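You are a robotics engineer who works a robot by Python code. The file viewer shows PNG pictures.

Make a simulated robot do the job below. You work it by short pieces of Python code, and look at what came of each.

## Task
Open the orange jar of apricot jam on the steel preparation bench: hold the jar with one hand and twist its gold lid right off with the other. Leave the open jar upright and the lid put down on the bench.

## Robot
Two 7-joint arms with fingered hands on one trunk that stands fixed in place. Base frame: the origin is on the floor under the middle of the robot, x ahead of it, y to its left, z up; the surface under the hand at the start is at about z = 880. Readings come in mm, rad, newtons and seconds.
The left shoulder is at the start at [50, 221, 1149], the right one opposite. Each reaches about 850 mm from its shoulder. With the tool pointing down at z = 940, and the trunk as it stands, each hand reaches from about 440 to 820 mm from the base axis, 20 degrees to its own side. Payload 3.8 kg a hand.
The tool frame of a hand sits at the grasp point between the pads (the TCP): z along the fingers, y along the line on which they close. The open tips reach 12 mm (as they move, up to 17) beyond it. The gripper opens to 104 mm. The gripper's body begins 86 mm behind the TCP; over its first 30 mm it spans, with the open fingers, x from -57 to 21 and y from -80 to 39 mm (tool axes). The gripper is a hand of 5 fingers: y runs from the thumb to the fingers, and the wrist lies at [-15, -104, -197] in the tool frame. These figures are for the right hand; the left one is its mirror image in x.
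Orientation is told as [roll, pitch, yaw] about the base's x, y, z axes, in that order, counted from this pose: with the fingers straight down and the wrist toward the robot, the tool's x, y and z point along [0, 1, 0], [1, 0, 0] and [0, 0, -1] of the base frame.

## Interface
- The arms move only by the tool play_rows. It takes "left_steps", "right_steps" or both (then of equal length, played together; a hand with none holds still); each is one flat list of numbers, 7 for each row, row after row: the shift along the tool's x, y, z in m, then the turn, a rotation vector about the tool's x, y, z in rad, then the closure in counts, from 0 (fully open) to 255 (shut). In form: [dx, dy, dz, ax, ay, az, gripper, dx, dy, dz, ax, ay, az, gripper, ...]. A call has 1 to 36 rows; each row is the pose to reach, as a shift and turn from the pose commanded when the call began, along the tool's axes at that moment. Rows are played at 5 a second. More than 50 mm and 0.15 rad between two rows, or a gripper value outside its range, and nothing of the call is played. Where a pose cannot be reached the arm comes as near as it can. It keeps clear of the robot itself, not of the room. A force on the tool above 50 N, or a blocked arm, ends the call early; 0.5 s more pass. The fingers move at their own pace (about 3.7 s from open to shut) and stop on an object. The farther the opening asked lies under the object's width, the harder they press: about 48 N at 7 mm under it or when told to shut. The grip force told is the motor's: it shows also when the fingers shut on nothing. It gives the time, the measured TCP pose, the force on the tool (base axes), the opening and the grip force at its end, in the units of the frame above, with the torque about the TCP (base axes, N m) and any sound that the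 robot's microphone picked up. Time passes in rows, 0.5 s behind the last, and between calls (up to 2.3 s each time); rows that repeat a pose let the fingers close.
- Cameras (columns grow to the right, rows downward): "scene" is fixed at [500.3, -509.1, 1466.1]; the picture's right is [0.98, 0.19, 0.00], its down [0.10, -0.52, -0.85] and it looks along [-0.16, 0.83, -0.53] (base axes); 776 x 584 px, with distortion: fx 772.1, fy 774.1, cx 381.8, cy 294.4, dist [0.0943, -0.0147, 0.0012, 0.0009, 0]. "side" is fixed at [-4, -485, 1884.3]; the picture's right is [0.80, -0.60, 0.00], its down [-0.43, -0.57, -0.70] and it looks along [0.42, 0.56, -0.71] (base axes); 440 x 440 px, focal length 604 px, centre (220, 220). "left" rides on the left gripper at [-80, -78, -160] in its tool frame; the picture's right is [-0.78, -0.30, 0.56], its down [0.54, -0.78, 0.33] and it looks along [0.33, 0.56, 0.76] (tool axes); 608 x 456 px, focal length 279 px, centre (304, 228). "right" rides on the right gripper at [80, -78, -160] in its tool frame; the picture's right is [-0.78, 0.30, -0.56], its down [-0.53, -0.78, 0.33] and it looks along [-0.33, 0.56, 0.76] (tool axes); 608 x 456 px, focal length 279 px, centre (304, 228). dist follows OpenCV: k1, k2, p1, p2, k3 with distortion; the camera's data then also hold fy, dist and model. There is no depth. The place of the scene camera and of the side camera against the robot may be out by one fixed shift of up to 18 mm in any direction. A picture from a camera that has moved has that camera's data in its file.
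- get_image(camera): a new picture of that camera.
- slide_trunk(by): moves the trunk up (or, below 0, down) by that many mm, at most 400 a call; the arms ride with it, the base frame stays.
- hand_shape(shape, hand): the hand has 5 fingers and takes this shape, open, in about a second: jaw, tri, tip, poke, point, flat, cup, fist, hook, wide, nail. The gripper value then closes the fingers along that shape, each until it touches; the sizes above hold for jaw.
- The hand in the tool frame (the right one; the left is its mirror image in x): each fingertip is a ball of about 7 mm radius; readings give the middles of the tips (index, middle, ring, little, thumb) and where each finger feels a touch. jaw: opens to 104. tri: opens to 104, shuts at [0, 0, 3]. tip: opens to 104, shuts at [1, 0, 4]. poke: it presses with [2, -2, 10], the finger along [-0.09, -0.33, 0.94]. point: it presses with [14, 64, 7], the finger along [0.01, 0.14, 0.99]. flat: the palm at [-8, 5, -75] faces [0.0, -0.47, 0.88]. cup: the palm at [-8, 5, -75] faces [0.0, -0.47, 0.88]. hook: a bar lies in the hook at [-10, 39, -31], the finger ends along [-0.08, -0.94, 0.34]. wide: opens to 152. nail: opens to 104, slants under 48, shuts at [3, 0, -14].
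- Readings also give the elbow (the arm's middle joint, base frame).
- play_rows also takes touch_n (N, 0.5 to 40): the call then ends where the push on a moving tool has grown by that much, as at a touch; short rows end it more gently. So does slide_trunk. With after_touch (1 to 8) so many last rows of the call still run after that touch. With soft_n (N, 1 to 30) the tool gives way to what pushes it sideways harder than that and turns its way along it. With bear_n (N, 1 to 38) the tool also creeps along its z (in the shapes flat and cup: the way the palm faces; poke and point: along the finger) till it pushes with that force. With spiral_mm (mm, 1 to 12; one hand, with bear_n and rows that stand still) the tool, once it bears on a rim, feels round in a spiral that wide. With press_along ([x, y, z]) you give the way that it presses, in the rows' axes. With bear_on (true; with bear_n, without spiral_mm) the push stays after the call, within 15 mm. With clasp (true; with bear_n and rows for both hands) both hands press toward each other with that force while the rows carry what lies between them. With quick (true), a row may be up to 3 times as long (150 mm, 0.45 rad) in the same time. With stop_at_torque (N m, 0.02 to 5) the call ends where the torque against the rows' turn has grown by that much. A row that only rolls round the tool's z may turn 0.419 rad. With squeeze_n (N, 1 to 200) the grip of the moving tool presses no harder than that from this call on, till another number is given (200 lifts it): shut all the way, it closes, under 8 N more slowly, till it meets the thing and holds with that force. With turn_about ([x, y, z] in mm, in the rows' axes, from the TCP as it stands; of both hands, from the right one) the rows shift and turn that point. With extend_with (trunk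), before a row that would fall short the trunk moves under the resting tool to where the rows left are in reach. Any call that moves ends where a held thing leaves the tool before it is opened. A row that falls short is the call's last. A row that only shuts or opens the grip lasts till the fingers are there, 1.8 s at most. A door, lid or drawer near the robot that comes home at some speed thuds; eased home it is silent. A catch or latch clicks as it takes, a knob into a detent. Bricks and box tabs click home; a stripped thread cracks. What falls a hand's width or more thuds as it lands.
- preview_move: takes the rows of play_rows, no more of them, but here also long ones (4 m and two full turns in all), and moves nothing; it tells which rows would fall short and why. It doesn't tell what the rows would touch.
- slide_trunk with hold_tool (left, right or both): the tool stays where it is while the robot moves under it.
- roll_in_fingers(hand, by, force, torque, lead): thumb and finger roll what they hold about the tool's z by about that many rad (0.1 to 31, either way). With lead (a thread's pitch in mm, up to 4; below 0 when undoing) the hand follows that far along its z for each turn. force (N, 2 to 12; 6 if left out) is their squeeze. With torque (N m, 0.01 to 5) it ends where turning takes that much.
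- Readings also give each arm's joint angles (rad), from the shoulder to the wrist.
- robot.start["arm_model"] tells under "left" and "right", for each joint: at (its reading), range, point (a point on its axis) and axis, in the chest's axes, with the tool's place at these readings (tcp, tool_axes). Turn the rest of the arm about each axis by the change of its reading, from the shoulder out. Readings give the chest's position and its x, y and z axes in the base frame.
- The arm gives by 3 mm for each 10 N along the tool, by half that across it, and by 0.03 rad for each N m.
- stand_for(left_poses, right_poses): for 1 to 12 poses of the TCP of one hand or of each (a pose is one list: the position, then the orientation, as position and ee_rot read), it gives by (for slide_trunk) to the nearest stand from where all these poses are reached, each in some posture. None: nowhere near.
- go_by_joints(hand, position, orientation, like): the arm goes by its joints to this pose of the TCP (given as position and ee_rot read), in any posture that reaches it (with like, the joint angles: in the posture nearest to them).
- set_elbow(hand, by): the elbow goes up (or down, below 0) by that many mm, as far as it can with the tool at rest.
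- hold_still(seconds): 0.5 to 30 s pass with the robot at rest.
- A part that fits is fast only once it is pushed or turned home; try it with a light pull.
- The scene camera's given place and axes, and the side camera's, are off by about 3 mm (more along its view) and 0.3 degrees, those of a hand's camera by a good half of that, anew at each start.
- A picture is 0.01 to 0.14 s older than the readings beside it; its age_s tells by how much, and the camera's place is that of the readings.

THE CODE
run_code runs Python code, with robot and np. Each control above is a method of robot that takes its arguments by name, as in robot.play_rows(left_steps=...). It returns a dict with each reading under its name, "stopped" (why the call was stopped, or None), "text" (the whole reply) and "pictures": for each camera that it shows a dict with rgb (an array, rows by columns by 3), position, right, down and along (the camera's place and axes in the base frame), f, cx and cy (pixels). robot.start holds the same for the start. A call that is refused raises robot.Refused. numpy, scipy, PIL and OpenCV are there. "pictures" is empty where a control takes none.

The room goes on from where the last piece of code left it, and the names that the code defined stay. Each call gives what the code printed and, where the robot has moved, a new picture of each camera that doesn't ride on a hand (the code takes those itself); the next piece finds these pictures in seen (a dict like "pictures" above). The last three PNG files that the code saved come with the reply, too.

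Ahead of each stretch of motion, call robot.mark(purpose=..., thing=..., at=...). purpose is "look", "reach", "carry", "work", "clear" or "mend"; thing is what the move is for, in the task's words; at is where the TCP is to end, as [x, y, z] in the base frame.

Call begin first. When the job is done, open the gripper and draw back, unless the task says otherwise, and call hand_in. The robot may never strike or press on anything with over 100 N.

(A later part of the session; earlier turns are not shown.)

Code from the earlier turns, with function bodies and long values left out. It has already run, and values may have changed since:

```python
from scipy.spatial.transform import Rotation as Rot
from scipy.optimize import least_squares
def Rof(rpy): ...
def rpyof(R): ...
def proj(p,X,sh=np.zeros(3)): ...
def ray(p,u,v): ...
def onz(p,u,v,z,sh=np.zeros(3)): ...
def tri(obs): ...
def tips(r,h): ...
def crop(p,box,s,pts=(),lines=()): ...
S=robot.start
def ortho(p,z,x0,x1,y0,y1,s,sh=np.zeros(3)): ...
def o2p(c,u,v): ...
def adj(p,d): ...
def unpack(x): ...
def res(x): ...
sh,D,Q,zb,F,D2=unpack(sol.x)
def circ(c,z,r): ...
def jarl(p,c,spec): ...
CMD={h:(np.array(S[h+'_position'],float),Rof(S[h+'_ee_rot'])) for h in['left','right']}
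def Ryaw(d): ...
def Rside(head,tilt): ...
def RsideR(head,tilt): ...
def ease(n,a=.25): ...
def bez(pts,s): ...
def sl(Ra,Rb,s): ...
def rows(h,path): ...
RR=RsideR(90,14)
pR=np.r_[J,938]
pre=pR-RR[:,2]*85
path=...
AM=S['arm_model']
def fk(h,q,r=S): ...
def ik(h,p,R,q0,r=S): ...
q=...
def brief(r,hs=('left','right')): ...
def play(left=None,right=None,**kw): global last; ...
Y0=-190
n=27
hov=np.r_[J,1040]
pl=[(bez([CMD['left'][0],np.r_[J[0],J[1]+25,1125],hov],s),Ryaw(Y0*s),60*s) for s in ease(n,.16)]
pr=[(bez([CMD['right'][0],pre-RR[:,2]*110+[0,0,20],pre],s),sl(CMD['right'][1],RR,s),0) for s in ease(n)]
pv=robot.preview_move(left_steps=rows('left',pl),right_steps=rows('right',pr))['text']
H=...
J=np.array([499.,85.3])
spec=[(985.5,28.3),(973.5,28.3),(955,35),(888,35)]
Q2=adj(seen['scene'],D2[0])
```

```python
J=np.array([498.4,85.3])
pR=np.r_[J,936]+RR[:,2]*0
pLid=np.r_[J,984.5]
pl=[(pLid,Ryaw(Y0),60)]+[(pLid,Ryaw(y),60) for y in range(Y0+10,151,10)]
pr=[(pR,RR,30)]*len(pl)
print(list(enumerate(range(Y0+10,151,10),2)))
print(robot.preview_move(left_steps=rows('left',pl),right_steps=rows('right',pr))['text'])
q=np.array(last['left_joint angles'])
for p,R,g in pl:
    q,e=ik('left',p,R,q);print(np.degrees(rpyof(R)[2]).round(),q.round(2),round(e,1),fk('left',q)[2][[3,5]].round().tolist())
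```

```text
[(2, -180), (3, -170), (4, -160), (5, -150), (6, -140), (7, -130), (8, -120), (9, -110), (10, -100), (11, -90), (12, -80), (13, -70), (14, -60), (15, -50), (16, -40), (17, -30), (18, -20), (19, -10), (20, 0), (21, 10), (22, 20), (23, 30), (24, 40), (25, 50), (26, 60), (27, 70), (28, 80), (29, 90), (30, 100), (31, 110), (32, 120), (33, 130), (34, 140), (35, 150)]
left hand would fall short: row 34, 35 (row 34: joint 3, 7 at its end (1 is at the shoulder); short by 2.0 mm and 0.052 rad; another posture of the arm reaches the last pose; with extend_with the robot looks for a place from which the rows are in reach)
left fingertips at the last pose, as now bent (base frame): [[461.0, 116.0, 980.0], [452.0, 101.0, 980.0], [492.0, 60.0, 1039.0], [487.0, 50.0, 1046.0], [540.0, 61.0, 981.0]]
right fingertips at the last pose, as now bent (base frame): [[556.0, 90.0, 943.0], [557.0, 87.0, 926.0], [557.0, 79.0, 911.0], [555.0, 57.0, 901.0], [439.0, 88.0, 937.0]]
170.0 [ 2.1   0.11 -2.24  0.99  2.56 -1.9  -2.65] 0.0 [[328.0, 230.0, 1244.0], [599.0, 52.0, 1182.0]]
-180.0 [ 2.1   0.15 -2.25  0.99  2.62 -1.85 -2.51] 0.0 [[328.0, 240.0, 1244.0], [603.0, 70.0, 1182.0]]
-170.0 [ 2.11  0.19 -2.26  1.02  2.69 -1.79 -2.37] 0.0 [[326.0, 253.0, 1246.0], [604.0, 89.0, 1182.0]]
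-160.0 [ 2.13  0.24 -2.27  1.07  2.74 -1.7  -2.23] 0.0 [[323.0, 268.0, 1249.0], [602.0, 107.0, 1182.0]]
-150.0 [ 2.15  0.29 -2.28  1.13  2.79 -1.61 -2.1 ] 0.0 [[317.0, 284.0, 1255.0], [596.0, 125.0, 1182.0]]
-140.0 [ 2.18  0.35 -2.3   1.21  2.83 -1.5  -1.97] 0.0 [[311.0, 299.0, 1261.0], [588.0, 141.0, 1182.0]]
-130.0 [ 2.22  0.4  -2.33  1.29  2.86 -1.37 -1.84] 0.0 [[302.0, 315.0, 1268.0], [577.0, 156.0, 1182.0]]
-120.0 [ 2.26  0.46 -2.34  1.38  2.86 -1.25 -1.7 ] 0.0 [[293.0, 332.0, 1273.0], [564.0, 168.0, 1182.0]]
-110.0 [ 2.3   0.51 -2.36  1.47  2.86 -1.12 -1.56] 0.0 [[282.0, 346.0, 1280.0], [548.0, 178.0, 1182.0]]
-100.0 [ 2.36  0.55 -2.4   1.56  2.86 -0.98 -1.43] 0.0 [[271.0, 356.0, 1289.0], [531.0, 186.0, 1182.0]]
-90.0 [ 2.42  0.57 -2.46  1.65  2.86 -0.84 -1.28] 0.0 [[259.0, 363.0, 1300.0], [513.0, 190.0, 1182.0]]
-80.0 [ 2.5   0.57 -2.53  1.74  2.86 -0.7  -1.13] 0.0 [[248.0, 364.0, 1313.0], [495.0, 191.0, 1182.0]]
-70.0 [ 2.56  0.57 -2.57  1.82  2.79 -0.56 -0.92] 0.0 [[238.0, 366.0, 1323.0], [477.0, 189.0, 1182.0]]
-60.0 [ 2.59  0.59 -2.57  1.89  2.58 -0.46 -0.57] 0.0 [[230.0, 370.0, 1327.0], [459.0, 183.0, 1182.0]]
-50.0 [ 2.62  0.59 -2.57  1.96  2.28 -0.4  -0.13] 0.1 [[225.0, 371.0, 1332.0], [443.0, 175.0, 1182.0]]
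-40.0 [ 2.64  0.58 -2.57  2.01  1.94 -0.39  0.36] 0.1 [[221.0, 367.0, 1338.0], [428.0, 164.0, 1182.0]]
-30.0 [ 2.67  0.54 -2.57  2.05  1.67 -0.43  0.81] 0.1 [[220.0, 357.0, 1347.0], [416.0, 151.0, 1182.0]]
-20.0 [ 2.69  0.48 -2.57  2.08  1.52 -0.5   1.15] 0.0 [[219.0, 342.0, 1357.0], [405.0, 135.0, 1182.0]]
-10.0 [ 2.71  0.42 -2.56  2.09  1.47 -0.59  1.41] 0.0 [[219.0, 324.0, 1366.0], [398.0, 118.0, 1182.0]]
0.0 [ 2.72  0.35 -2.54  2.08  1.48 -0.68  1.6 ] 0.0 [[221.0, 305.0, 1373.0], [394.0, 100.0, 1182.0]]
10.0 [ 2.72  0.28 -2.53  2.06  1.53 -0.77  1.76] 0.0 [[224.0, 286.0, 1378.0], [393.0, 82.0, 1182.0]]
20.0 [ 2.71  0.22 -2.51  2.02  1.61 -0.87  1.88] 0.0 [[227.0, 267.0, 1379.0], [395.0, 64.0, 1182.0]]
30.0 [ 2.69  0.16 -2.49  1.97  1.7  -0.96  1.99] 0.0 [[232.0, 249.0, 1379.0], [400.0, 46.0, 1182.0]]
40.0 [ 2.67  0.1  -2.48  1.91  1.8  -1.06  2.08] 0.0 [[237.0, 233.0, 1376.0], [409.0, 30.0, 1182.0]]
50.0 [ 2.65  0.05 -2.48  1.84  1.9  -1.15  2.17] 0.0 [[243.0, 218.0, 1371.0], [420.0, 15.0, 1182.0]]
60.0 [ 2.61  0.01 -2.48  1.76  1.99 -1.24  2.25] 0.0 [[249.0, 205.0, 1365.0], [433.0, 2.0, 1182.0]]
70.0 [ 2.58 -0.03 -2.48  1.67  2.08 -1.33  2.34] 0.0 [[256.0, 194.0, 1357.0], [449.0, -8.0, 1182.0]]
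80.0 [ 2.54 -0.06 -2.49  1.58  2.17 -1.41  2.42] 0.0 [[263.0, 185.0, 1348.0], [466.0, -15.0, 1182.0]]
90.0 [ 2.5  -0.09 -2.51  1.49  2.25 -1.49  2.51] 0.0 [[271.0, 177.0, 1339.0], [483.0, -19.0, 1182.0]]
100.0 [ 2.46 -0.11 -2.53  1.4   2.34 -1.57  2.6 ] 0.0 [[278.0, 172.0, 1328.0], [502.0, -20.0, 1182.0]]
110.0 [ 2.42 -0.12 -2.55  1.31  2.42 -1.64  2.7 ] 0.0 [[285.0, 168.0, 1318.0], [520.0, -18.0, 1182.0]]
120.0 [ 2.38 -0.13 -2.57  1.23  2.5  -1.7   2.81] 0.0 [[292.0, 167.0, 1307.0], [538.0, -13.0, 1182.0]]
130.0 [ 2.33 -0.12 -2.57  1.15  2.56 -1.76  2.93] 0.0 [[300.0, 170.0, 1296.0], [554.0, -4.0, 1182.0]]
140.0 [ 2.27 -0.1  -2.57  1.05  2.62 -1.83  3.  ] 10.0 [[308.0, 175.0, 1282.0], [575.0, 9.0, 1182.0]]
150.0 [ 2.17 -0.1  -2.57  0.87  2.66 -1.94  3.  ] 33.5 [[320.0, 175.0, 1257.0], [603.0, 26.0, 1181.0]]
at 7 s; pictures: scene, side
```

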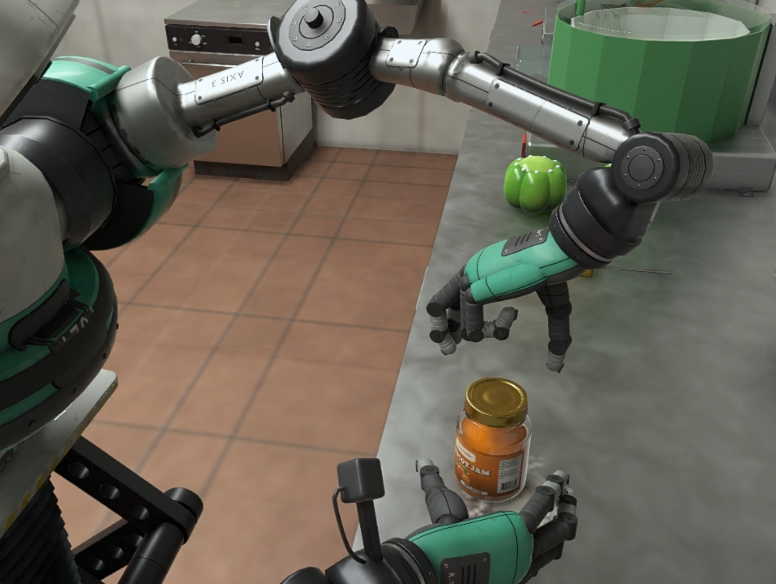

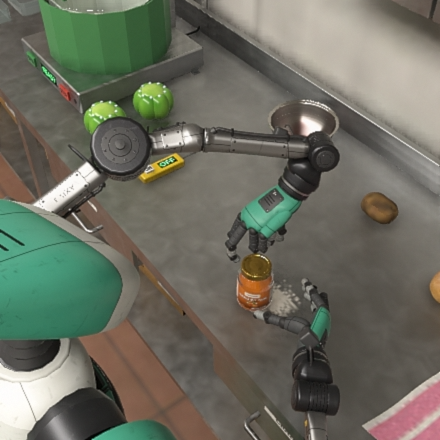

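```python
pR=np.r_[J,937]+RR[:,2]*1.0
e=ease(8)
p0=CMD['right'][0];l0=CMD['left'][0]
pr=[(p0+(pR-p0)*s,RR,35*s) for s in e]+[(pR,RR,g) for g in(55,75,95,115,135,150,150)]
n=len(pr)
pl=[(l0+(pLid-l0)*s,Ryaw(Y0),60+12*s) for s in ease(n)]
robot.mark(purpose='reach',thing='orange jar of apricot jam',at=[round(float(v)) for v in pR])
r=play(pl,pr);brief(r)
H={c:robot.get_image(camera=c)['pictures'][c] for c in('left','right','scene')}
spec=[(986.5,29.2),(973.5,29.2),(955,35.7),(888,35.7)]
def views(H,c=J,spec=spec):
    crop(H['left'],(240,160,440,380),4,lines=jarl(H['left'],c,spec)).save('a.png')
    crop(H['right'],(120,130,420,400),3,lines=jarl(H['right'],c,spec)).save('b.png')
    Q2=adj(H['scene'],D2[0]);crop(Q2,(400,300,600,520),4,lines=jarl(Q2,c,spec)).save('c.png')
views(H)
```

```text
t 10.2 stopped: None
  left_position: [498.5, 85.2, 983.2]
  left_ee_rot: [0.004, -0.003, 2.968]
  left_contact_force: [1.2, -0.1, 1.3]
  left_wrist_torque: [-0.03, 0.01, 0.02]
  left_gripper_width: 73.9
  left_grasp_force: 0.0
  left_shape: tri
  left_fingertips: [[-8.2, 45.4, 4.2], [9.3, 44.3, 4.2], [24.7, -7.1, -54.8], [36.6, -8.1, -61.9], [0.4, -45.0, 3.5]]
  left_joint angles: [2.016, 0.159, -2.063, 0.977, 2.407, -1.957, -2.583]
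  left_elbow: [331.6, 241.5, 1224.5]
  right_position: [498.1, 86.9, 938.6]
  right_ee_rot: [1.325, -0.001, 0.002]
  right_contact_force: [0.3, -0.7, 0.0]
  right_wrist_torque: [-0.06, -0.15, 0.05]
  right_gripper_width: 49.8
  right_grasp_force: 47.8
  right_shape: jaw
  right_fingertips: [[6.4, 38.8, 3.5], [-11.2, 39.1, 4.4], [-27.8, 39.1, -0.3], [-40.9, 36.1, -11.1], [0.4, -38.7, 2.9]]
  right_touch: [[5.5, 34.6, 1.3], [-10.8, 35.4, 3.8], [-28.2, 34.3, 0.2], [-41.0, 32.8, -8.4], [1.0, -34.3, 0.9]]
  right_joint angles: [0.546, 0.517, -0.787, 1.93, -2.414, 0.44, -1.782]
  right_elbow: [173.7, -347.5, 914.0]
  left joints allow a turn about the tool's z of: [0.524, -2.269]
  right joints allow a turn about the tool's z of: [4.712, -2.443]
  chest position: [11.3, -0.0, 1154.9]
at 10 s; pictures: scene, side, a.png, b.png, c.png
```

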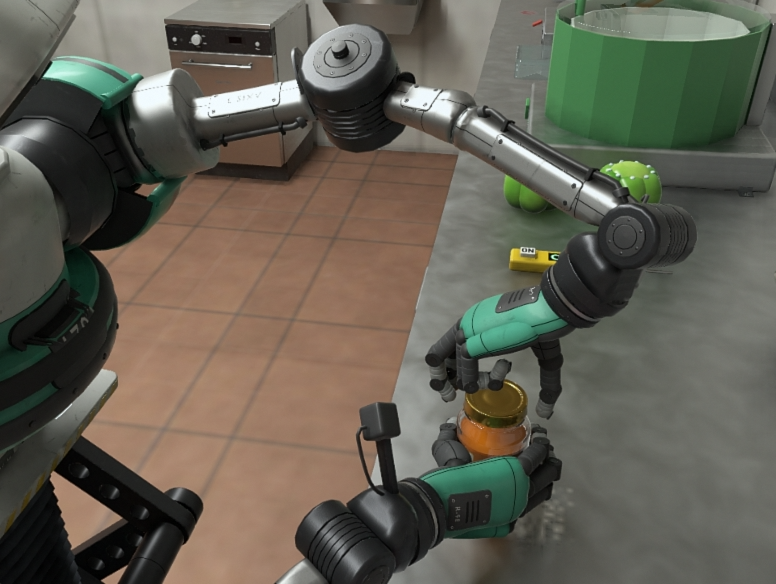

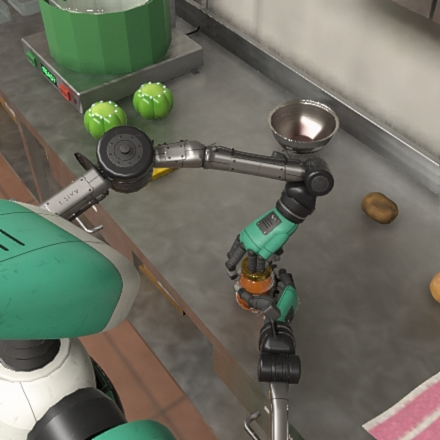

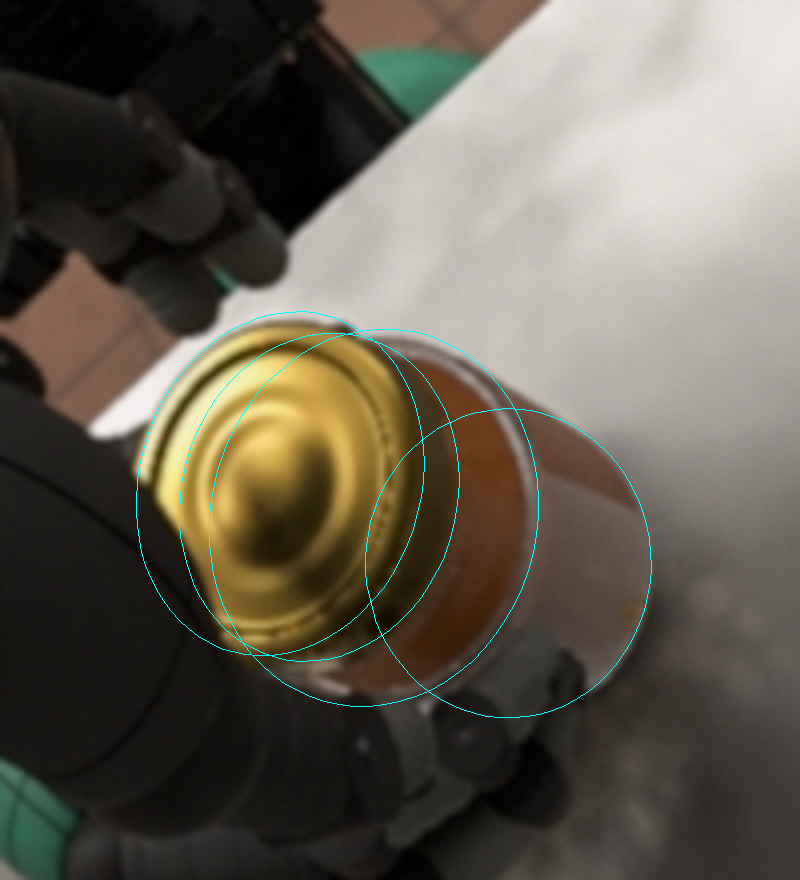

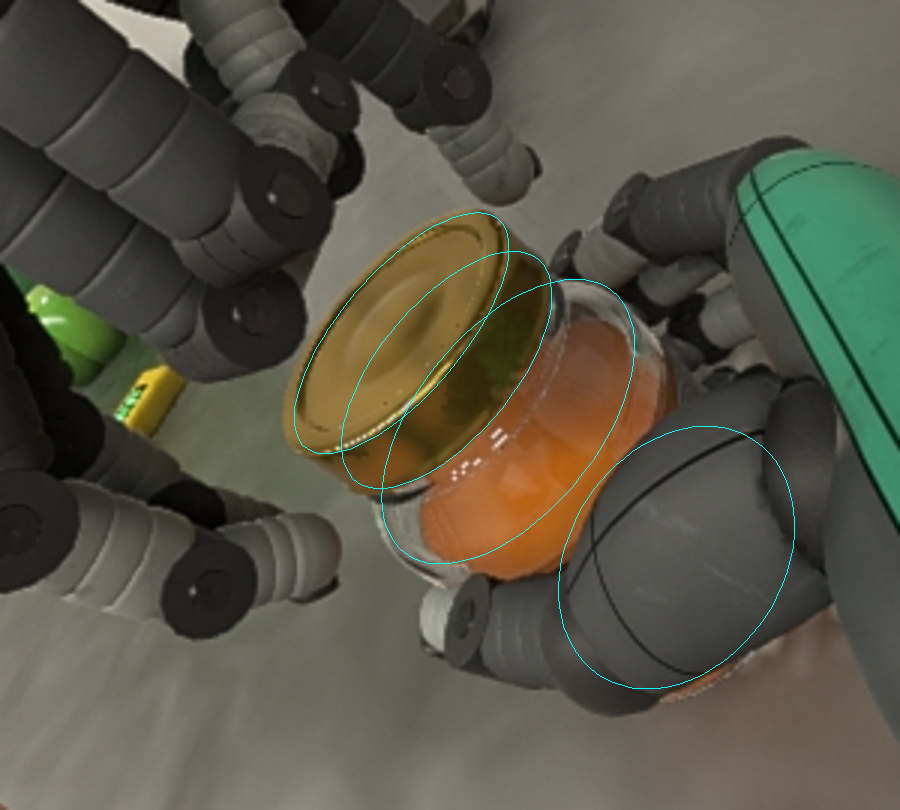

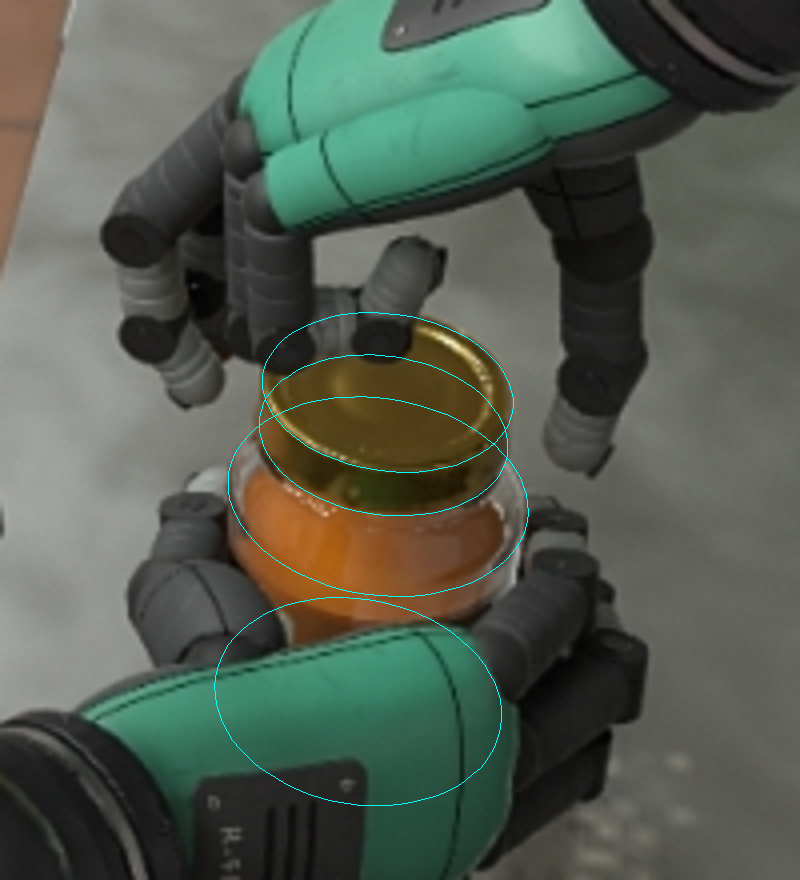

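```python
pLid=np.array([498.0,85.0,984.8])
robot.mark(purpose='reach',thing='gold lid',at=[498,85,985])
r=play([(pLid,Ryaw(Y0),g) for g in(90,108,126,144,162,180,180)]);brief(r)
H={c:robot.get_image(camera=c)['pictures'][c] for c in('left','right','scene')};views(H)
```

```text
t 12.9 stopped: None
  left_position: [498.3, 84.1, 983.3]
  left_ee_rot: [0.003, 0.003, 2.967]
  left_contact_force: [1.9, -0.7, -0.5]
  left_mean force: [2.39, -0.73, 0.1]
  left_wrist_torque: [0.01, -0.07, 0.0]
  left_gripper_width: 41.6
  left_grasp_force: 48.4
  left_shape: tri
  left_fingertips: [[-8.1, 33.6, 4.2], [8.6, 34.4, 3.6], [25.1, -5.8, -64.4], [37.3, -6.1, -69.7], [-0.1, -33.2, 3.2]]
  left_touch: [[-6.8, 30.3, 3.3], [7.1, 30.4, 3.0], -, -, [-0.5, -29.3, 2.8]]
  left_joint angles: [2.016, 0.159, -2.061, 0.981, 2.407, -1.953, -2.58]
  left_elbow: [331.6, 241.5, 1224.5]
  right_position: [497.6, 87.1, 939.2]
  right_ee_rot: [1.325, -0.001, 0.0]
  right_contact_force: [-2.9, 0.4, 0.9]
  right_mean force: [-2.34, 0.84, 0.35]
  right_wrist_torque: [-0.06, -0.13, -0.05]
  right_gripper_width: 49.3
  right_grasp_force: 44.9
  right_shape: jaw
  right_fingertips: [[5.3, 38.0, 4.0], [-11.2, 39.1, 4.4], [-27.0, 38.0, 0.8], [-42.5, 36.8, -10.6], [0.2, -37.9, 3.3]]
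  right_touch: [[4.7, 35.2, 0.8], [-10.7, 34.4, 4.6], [-27.4, 34.6, 1.5], [-41.5, 33.4, -6.9], [-0.3, -34.0, 1.2]]
  right_joint angles: [0.543, 0.513, -0.784, 1.932, -2.421, 0.443, -1.778]
  right_elbow: [172.8, -342.8, 916.1]
  left joints allow a turn about the tool's z of: [0.524, -2.269]
  chest position: [11.2, -0.0, 1154.9]
at 13 s; pictures: scene, side, a.png, b.png, c.png
```

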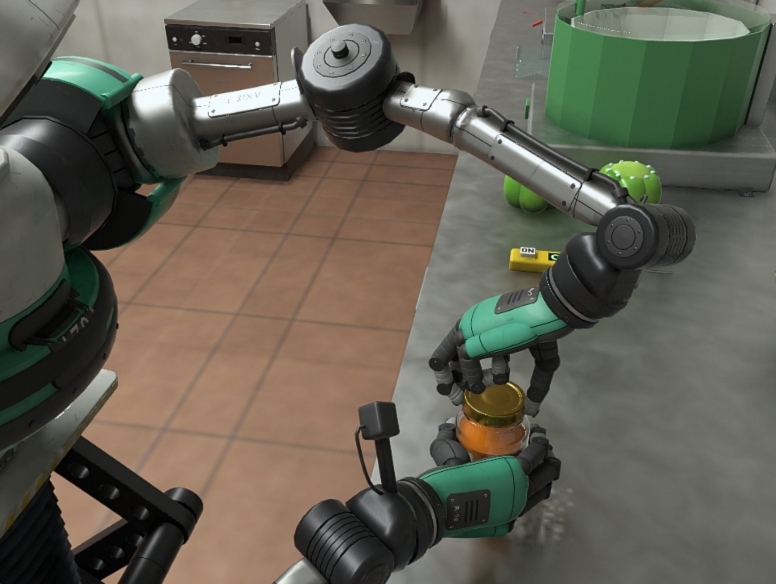

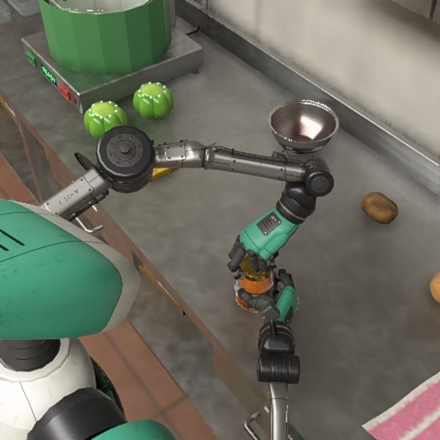

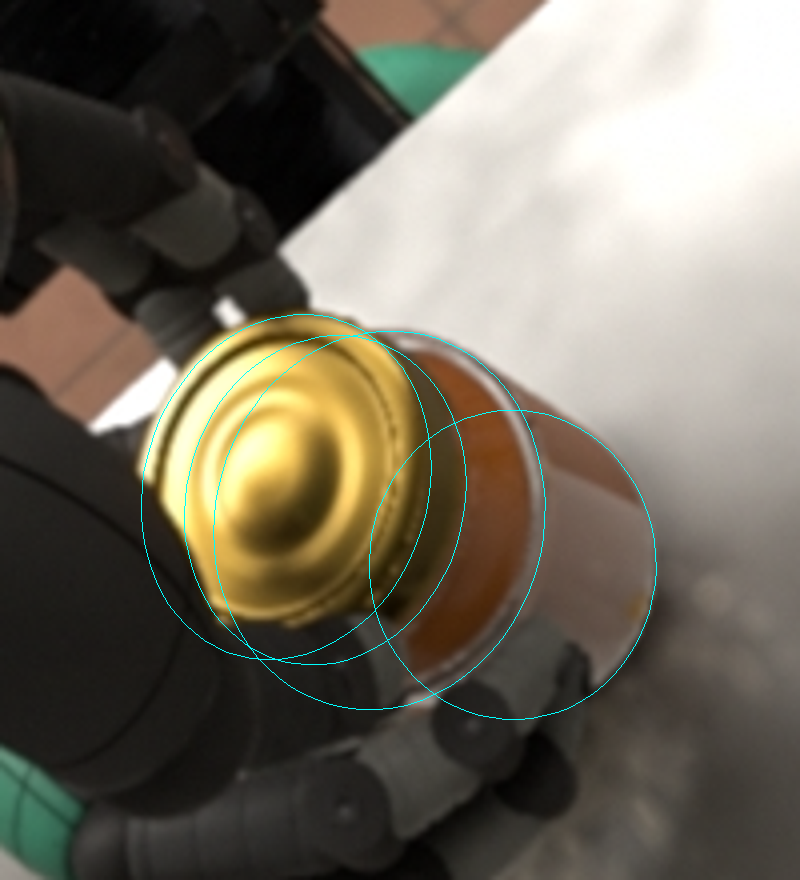

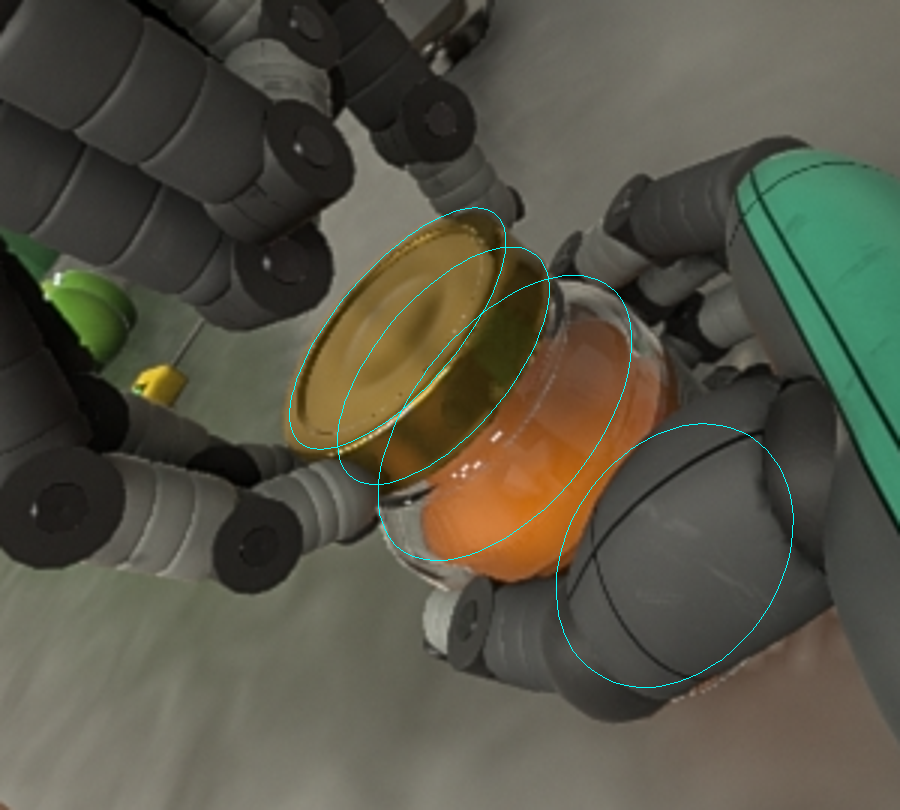

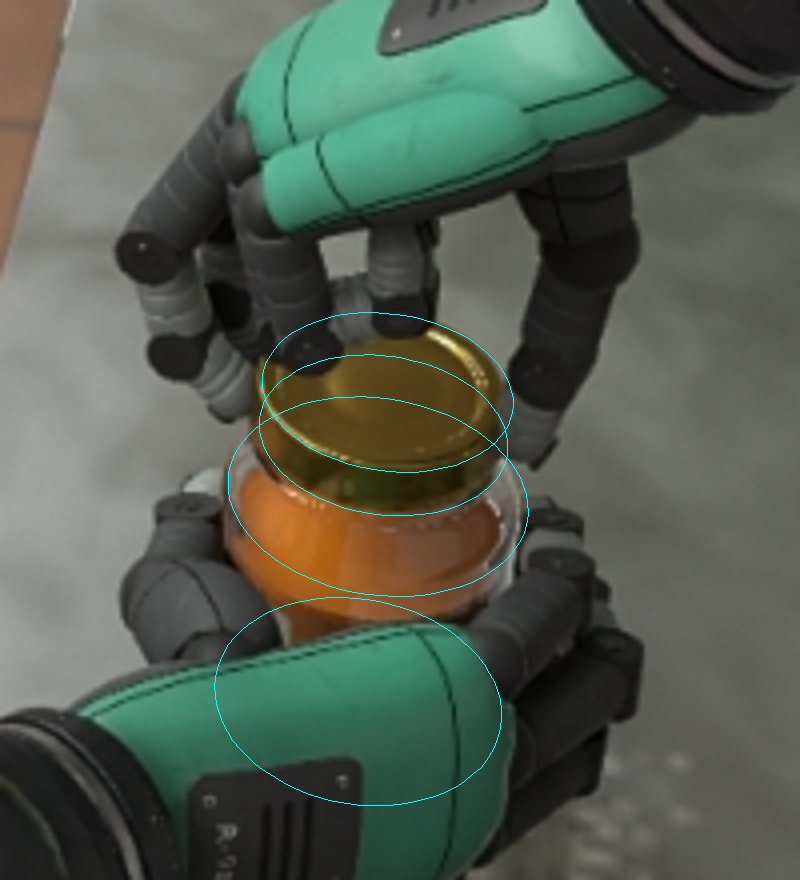

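```python
def lp(y,pitch=3.): return pLid+[-.3,0,pitch*(y-Y0)/360]
robot.mark(purpose='work',thing='gold lid',at=[498,85,987])
ys=Y0+80*ease(13,.25)
r=play([(lp(y),Ryaw(y),180) for y in ys]);brief(r)
H0=H
H={c:robot.get_image(camera=c)['pictures'][c] for c in('left','right','scene')};views(H,spec=[])
```

```text
t 16.1 stopped: None
  left_position: [500.0, 81.2, 987.6]
  left_ee_rot: [0.005, -0.003, -1.921]
  left_contact_force: [10.2, -9.9, 2.5]
  left_wrist_torque: [-0.01, 0.01, -0.24]
  left_gripper_width: 29.1
  left_grasp_force: 0.8
  left_shape: tri
  left_fingertips: [[-8.5, 26.2, 5.5], [9.0, 20.5, 2.9], [25.3, -5.9, -60.3], [36.0, -7.0, -66.0], [13.7, -18.5, -0.4]]
  left_touch: [[-10.7, 21.5, 6.1], -, -, -, [8.5, -16.5, 0.6]]
  left_joint angles: [2.033, 0.644, -1.937, 1.45, 2.484, -1.229, -1.335]
  left_elbow: [285.4, 376.3, 1220.2]
  right_position: [493.7, 93.4, 941.0]
  right_ee_rot: [1.329, -0.015, 0.01]
  right_contact_force: [-10.2, 11.1, 5.5]
  right_wrist_torque: [-0.14, -0.48, 0.18]
  right_gripper_width: 49.4
  right_grasp_force: 47.2
  right_shape: jaw
  right_fingertips: [[7.2, 34.3, 4.1], [-10.4, 36.0, 3.1], [-27.6, 37.3, 0.4], [-42.8, 38.1, -12.3], [-4.2, -42.7, 2.9]]
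  right_touch: [[7.3, 30.9, 2.0], [-11.6, 32.2, 2.8], [-26.8, 32.3, -0.3], [-42.5, 33.1, -11.9], [-2.5, -37.9, -1.4]]
  right_joint angles: [0.545, 0.506, -0.794, 1.934, -2.423, 0.435, -1.787]
  right_elbow: [173.6, -343.4, 914.7]
  left joints allow a turn about the tool's z of: [1.92, -1.222]
  chest position: [11.2, 0.2, 1154.5]
at 16 s; pictures: scene, side, a.png, b.png, c.png
```

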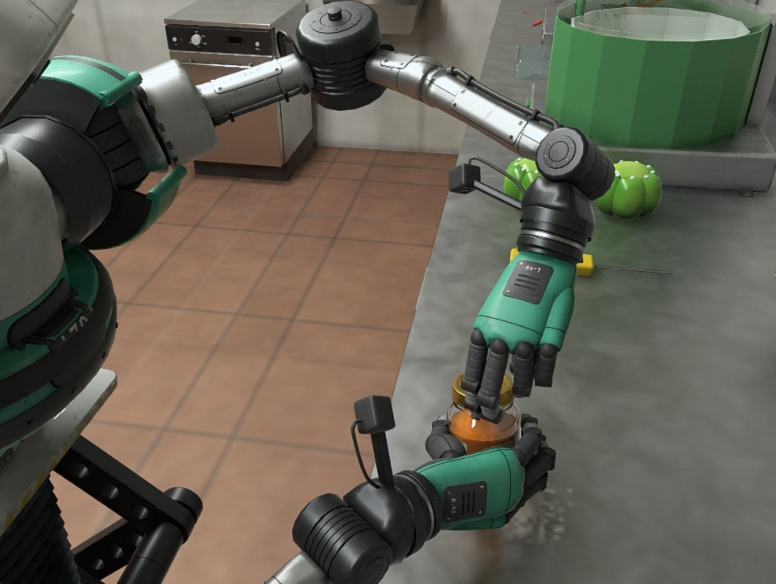

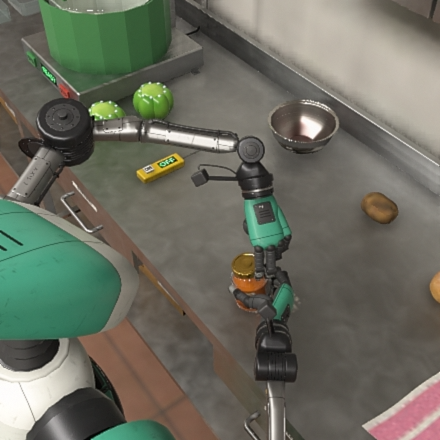

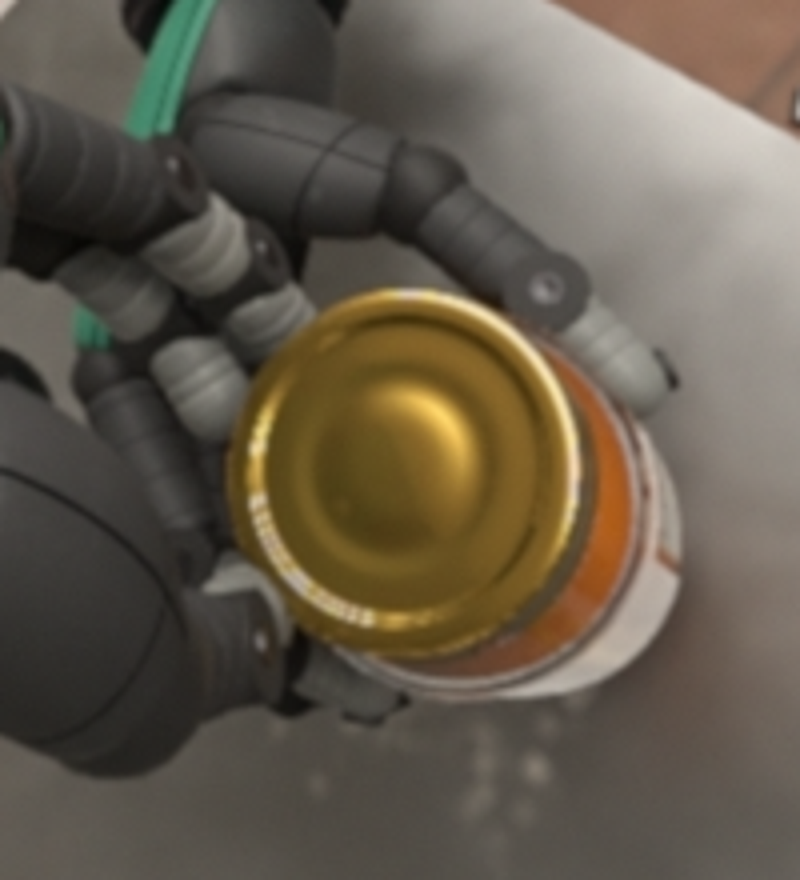

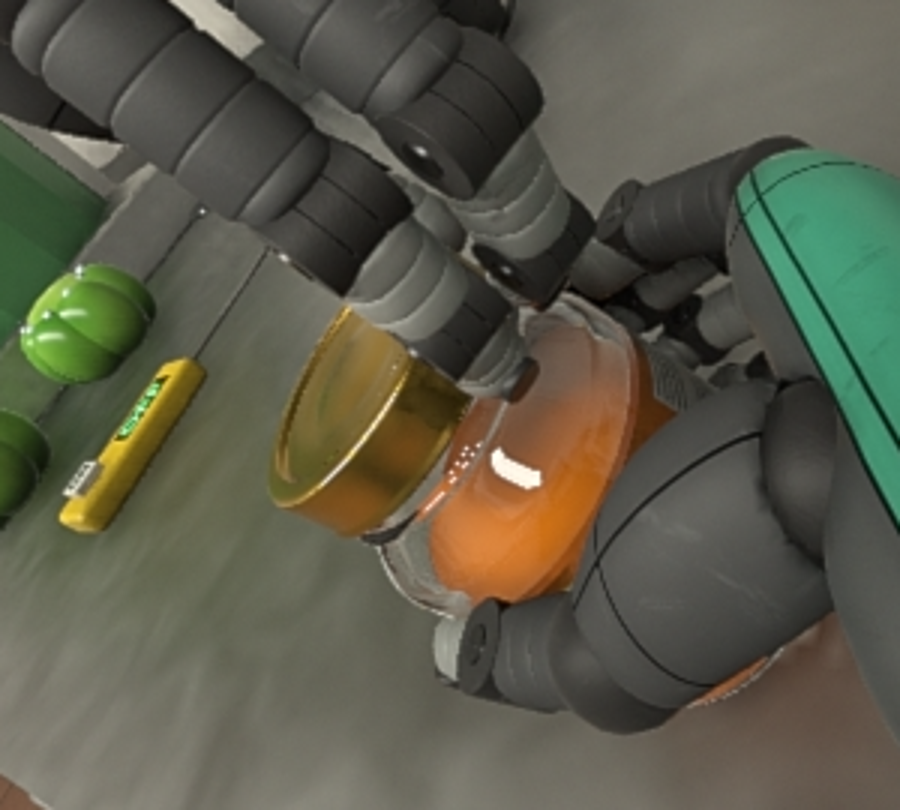

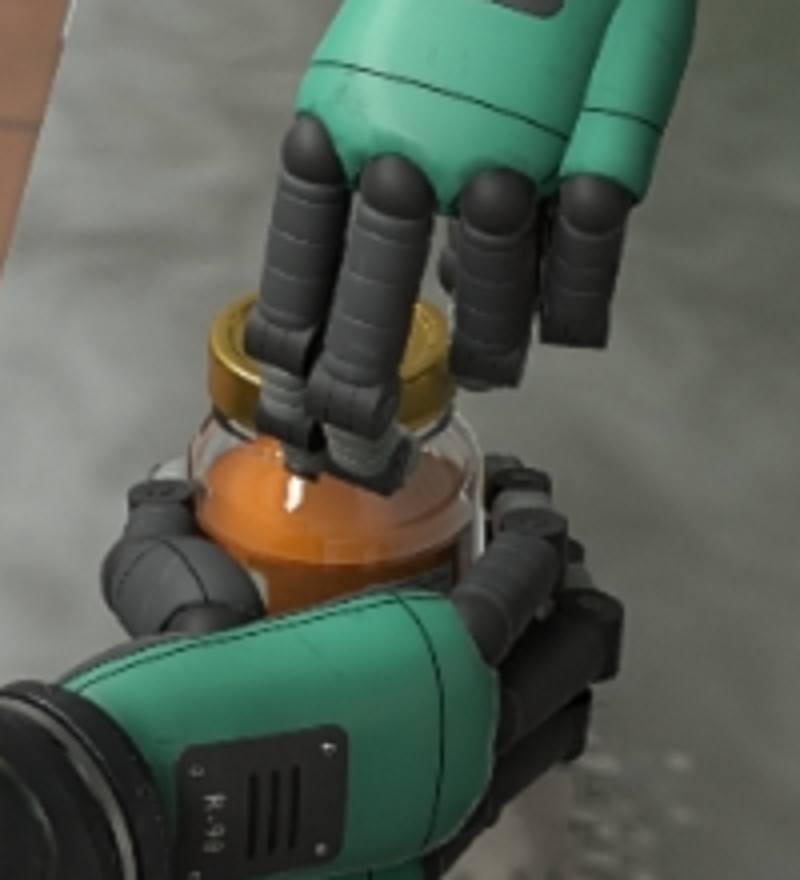

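```python
robot.mark(purpose='mend',thing='gold lid',at=[498,85,986])
p,R=CMD['left']
r=play([(p,R,g) for g in(160,140,120,100,80,60,45)]);brief(r)
H1=H
H={c:robot.get_image(camera=c)['pictures'][c] for c in('left','right','scene')};views(H)
```

```text
t 19.7 stopped: None
  left_position: [500.0, 81.2, 987.4]
  left_ee_rot: [0.005, -0.003, -1.921]
  left_contact_force: [0.5, 0.0, 0.6]
  left_mean force: [2.98, -1.79, -0.32]
  left_wrist_torque: [-0.01, -0.01, 0.0]
  left_gripper_width: 87.1
  left_grasp_force: 0.0
  left_shape: tri
  left_fingertips: [[-8.2, 50.4, 3.6], [9.0, 49.7, 4.1], [24.7, -6.9, -55.1], [35.7, -8.7, -61.2], [0.2, -50.8, 3.0]]
  left_joint angles: [2.033, 0.646, -1.936, 1.452, 2.482, -1.229, -1.333]
  left_elbow: [287.8, 374.9, 1219.1]
  right_position: [498.0, 86.5, 938.5]
  right_ee_rot: [1.331, 0.004, 0.003]
  right_contact_force: [-1.4, -0.8, 3.1]
  right_mean force: [-3.52, 1.69, 2.64]
  right_wrist_torque: [0.06, 0.25, 0.03]
  right_gripper_width: 49.1
  right_grasp_force: 41.6
  right_shape: jaw
  right_fingertips: [[7.1, 34.9, 4.1], [-11.3, 37.0, 3.0], [-27.9, 38.6, 1.2], [-42.6, 34.7, -13.3], [-4.0, -39.9, 2.6]]
  right_touch: [[5.7, 34.1, 0.8], [-10.8, 32.9, 5.0], [-28.6, 33.3, 1.0], [-42.8, 31.4, -9.9], [-2.8, -36.7, 0.2]]
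  right_joint angles: [0.548, 0.517, -0.789, 1.927, -2.403, 0.436, -1.782]
  right_elbow: [175.0, -346.5, 918.6]
  left joints allow a turn about the tool's z of: [1.92, -1.222]
  chest position: [11.4, -0.0, 1154.5]
at 20 s; pictures: scene, side, a.png, b.png, c.png
```

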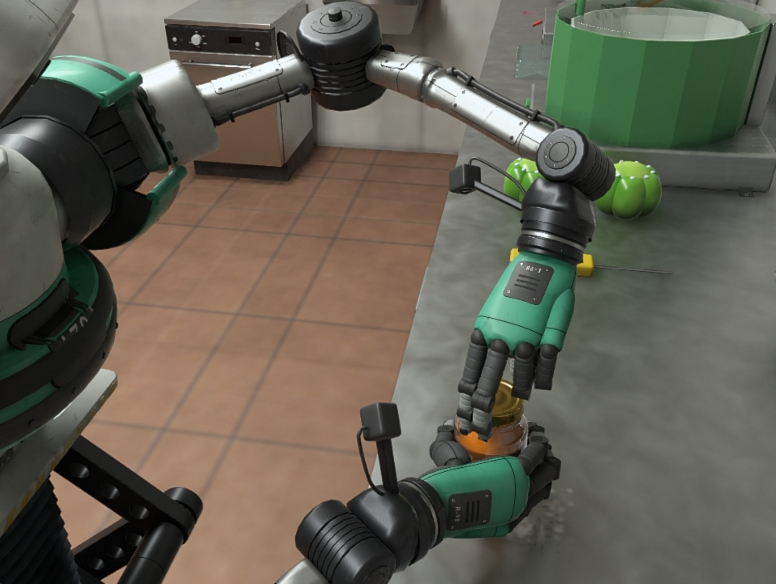

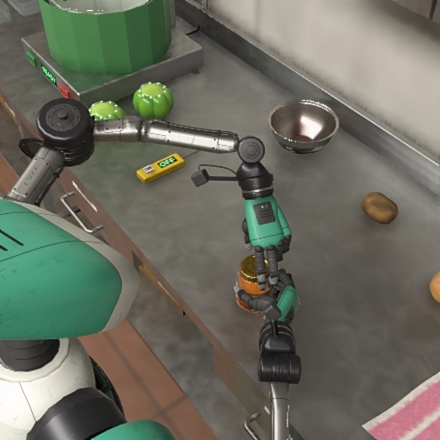

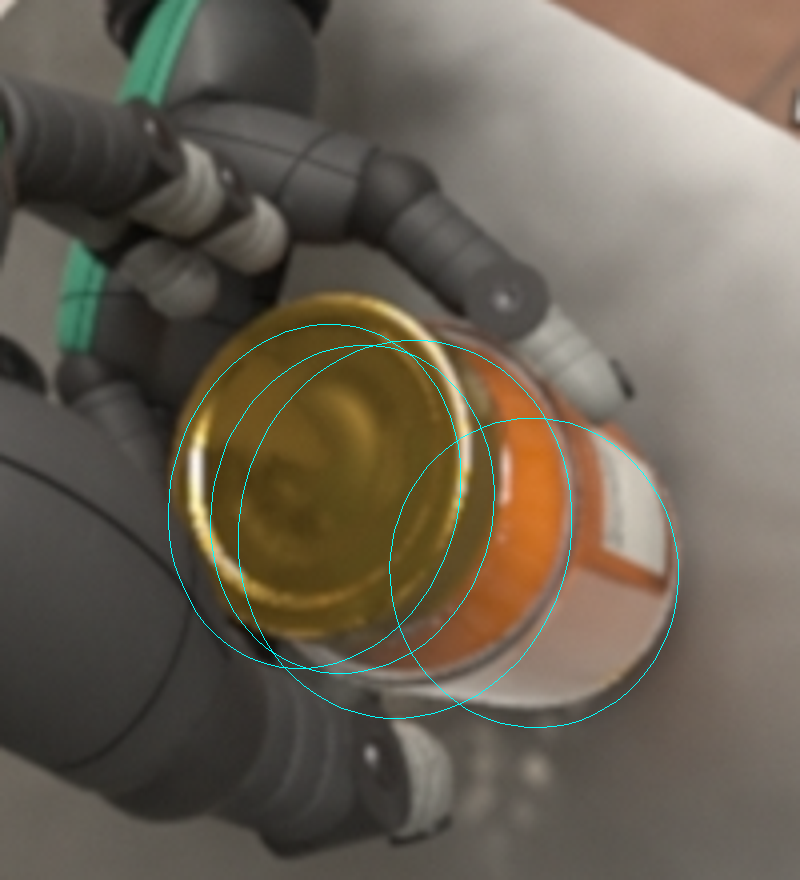

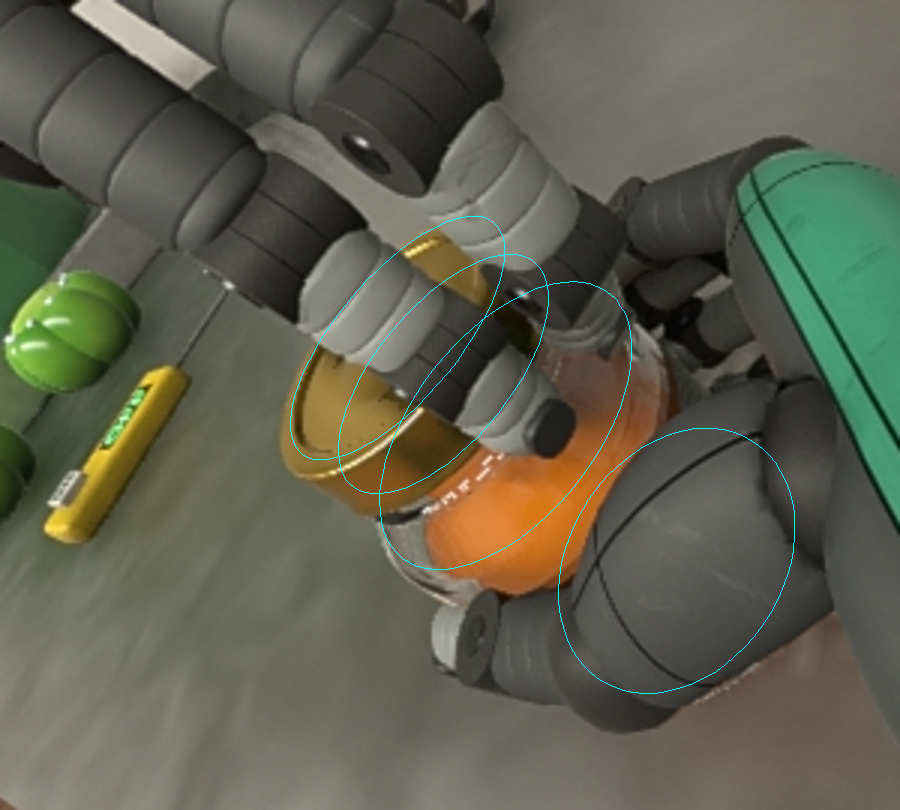

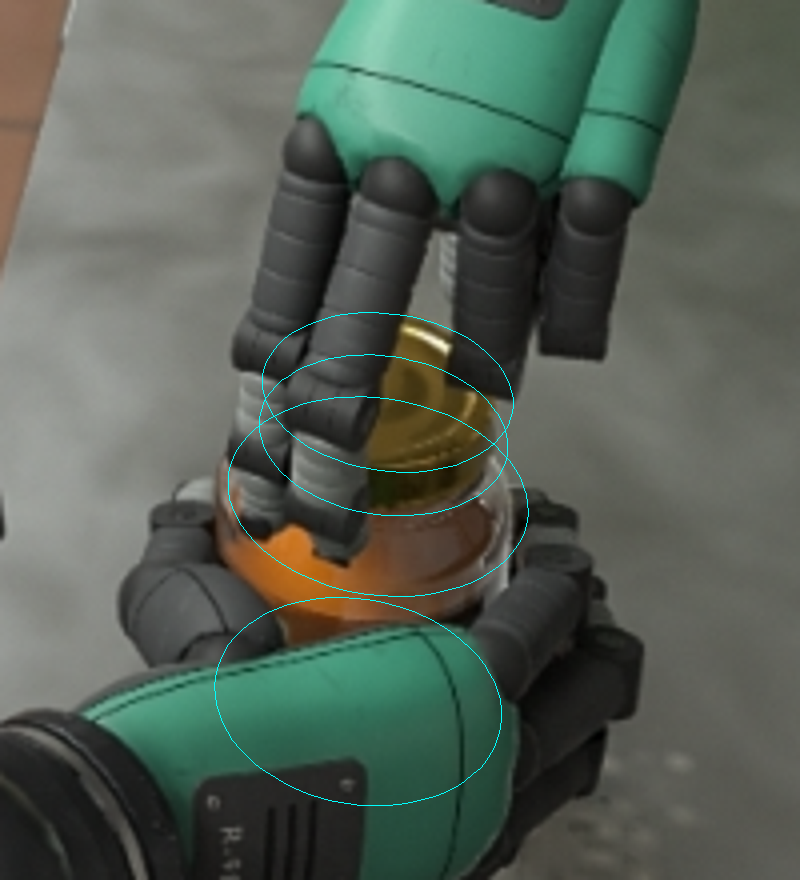

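```python
CMD['left']=(np.array(last['left_position']),CMD['left'][1])
OFF=9.
def lpose(c,y,off=None):
    R=Ryaw(y);return np.array(c)-R[:,0]*(OFF if off is None else off),R
l0=CMD['left'][0];hov=lpose([496,84,1014],Y0)[0]
e=ease(13,.2)
pl=[(bez([l0,l0+[0,0,24],hov],s),Ryaw(-110+(Y0+110)*s),45*(1-s)) for s in e]
robot.mark(purpose='mend',thing='gold lid',at=[round(float(v)) for v in hov])
r=play(pl);print(hov,r['left_position'],r['stopped'])
r=robot.hand_shape(shape='jaw',hand='left');last=r;brief(r)
H={c:robot.get_image(camera=c)['pictures'][c] for c in('left','right','scene')};views(H)
```

```text
[ 497.563   92.863 1014.   ] [494.2, 97.0, 1010.4] None
t 23.5 stopped: None
  left_position: [494.3, 97.0, 1010.4]
  left_ee_rot: [0.003, 0.002, 2.97]
  left_contact_force: [-1.1, -0.1, 0.5]
  left_wrist_torque: [-0.02, 0.0, 0.0]
  left_gripper_width: 99.2
  left_grasp_force: 0.0
  left_shape: jaw
  left_fingertips: [[-5.9, 59.6, 2.6], [9.9, 59.1, 3.4], [27.9, 50.5, 2.7], [43.2, 48.2, -15.2], [-0.5, -58.8, 2.1]]
  left_joint angles: [2.03, 0.216, -1.977, 1.016, 2.363, -2.014, -2.541]
  left_elbow: [330.9, 260.0, 1231.6]
  right_position: [496.7, 87.3, 941.1]
  right_ee_rot: [1.329, 0.004, 0.002]
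  right_contact_force: [-0.9, -1.3, 4.7]
  right_wrist_torque: [0.01, 0.26, 0.01]
  right_gripper_width: 48.7
  right_grasp_force: 41.1
  right_shape: jaw
  right_fingertips: [[7.1, 34.9, 4.1], [-9.8, 38.5, 4.3], [-26.6, 39.1, 0.2], [-42.9, 35.8, -12.1], [-5.2, -39.7, 2.4]]
  right_touch: [[7.1, 32.0, 0.8], [-10.3, 34.1, 4.2], [-26.5, 33.9, 0.9], [-41.7, 32.0, -9.7], [-3.6, -36.5, -0.1]]
  right_joint angles: [0.55, 0.517, -0.787, 1.93, -2.405, 0.443, -1.778]
  right_elbow: [175.0, -346.5, 918.6]
  chest position: [11.3, -0.1, 1154.2]
at 24 s; pictures: scene, side, a.png, b.png, c.png
```

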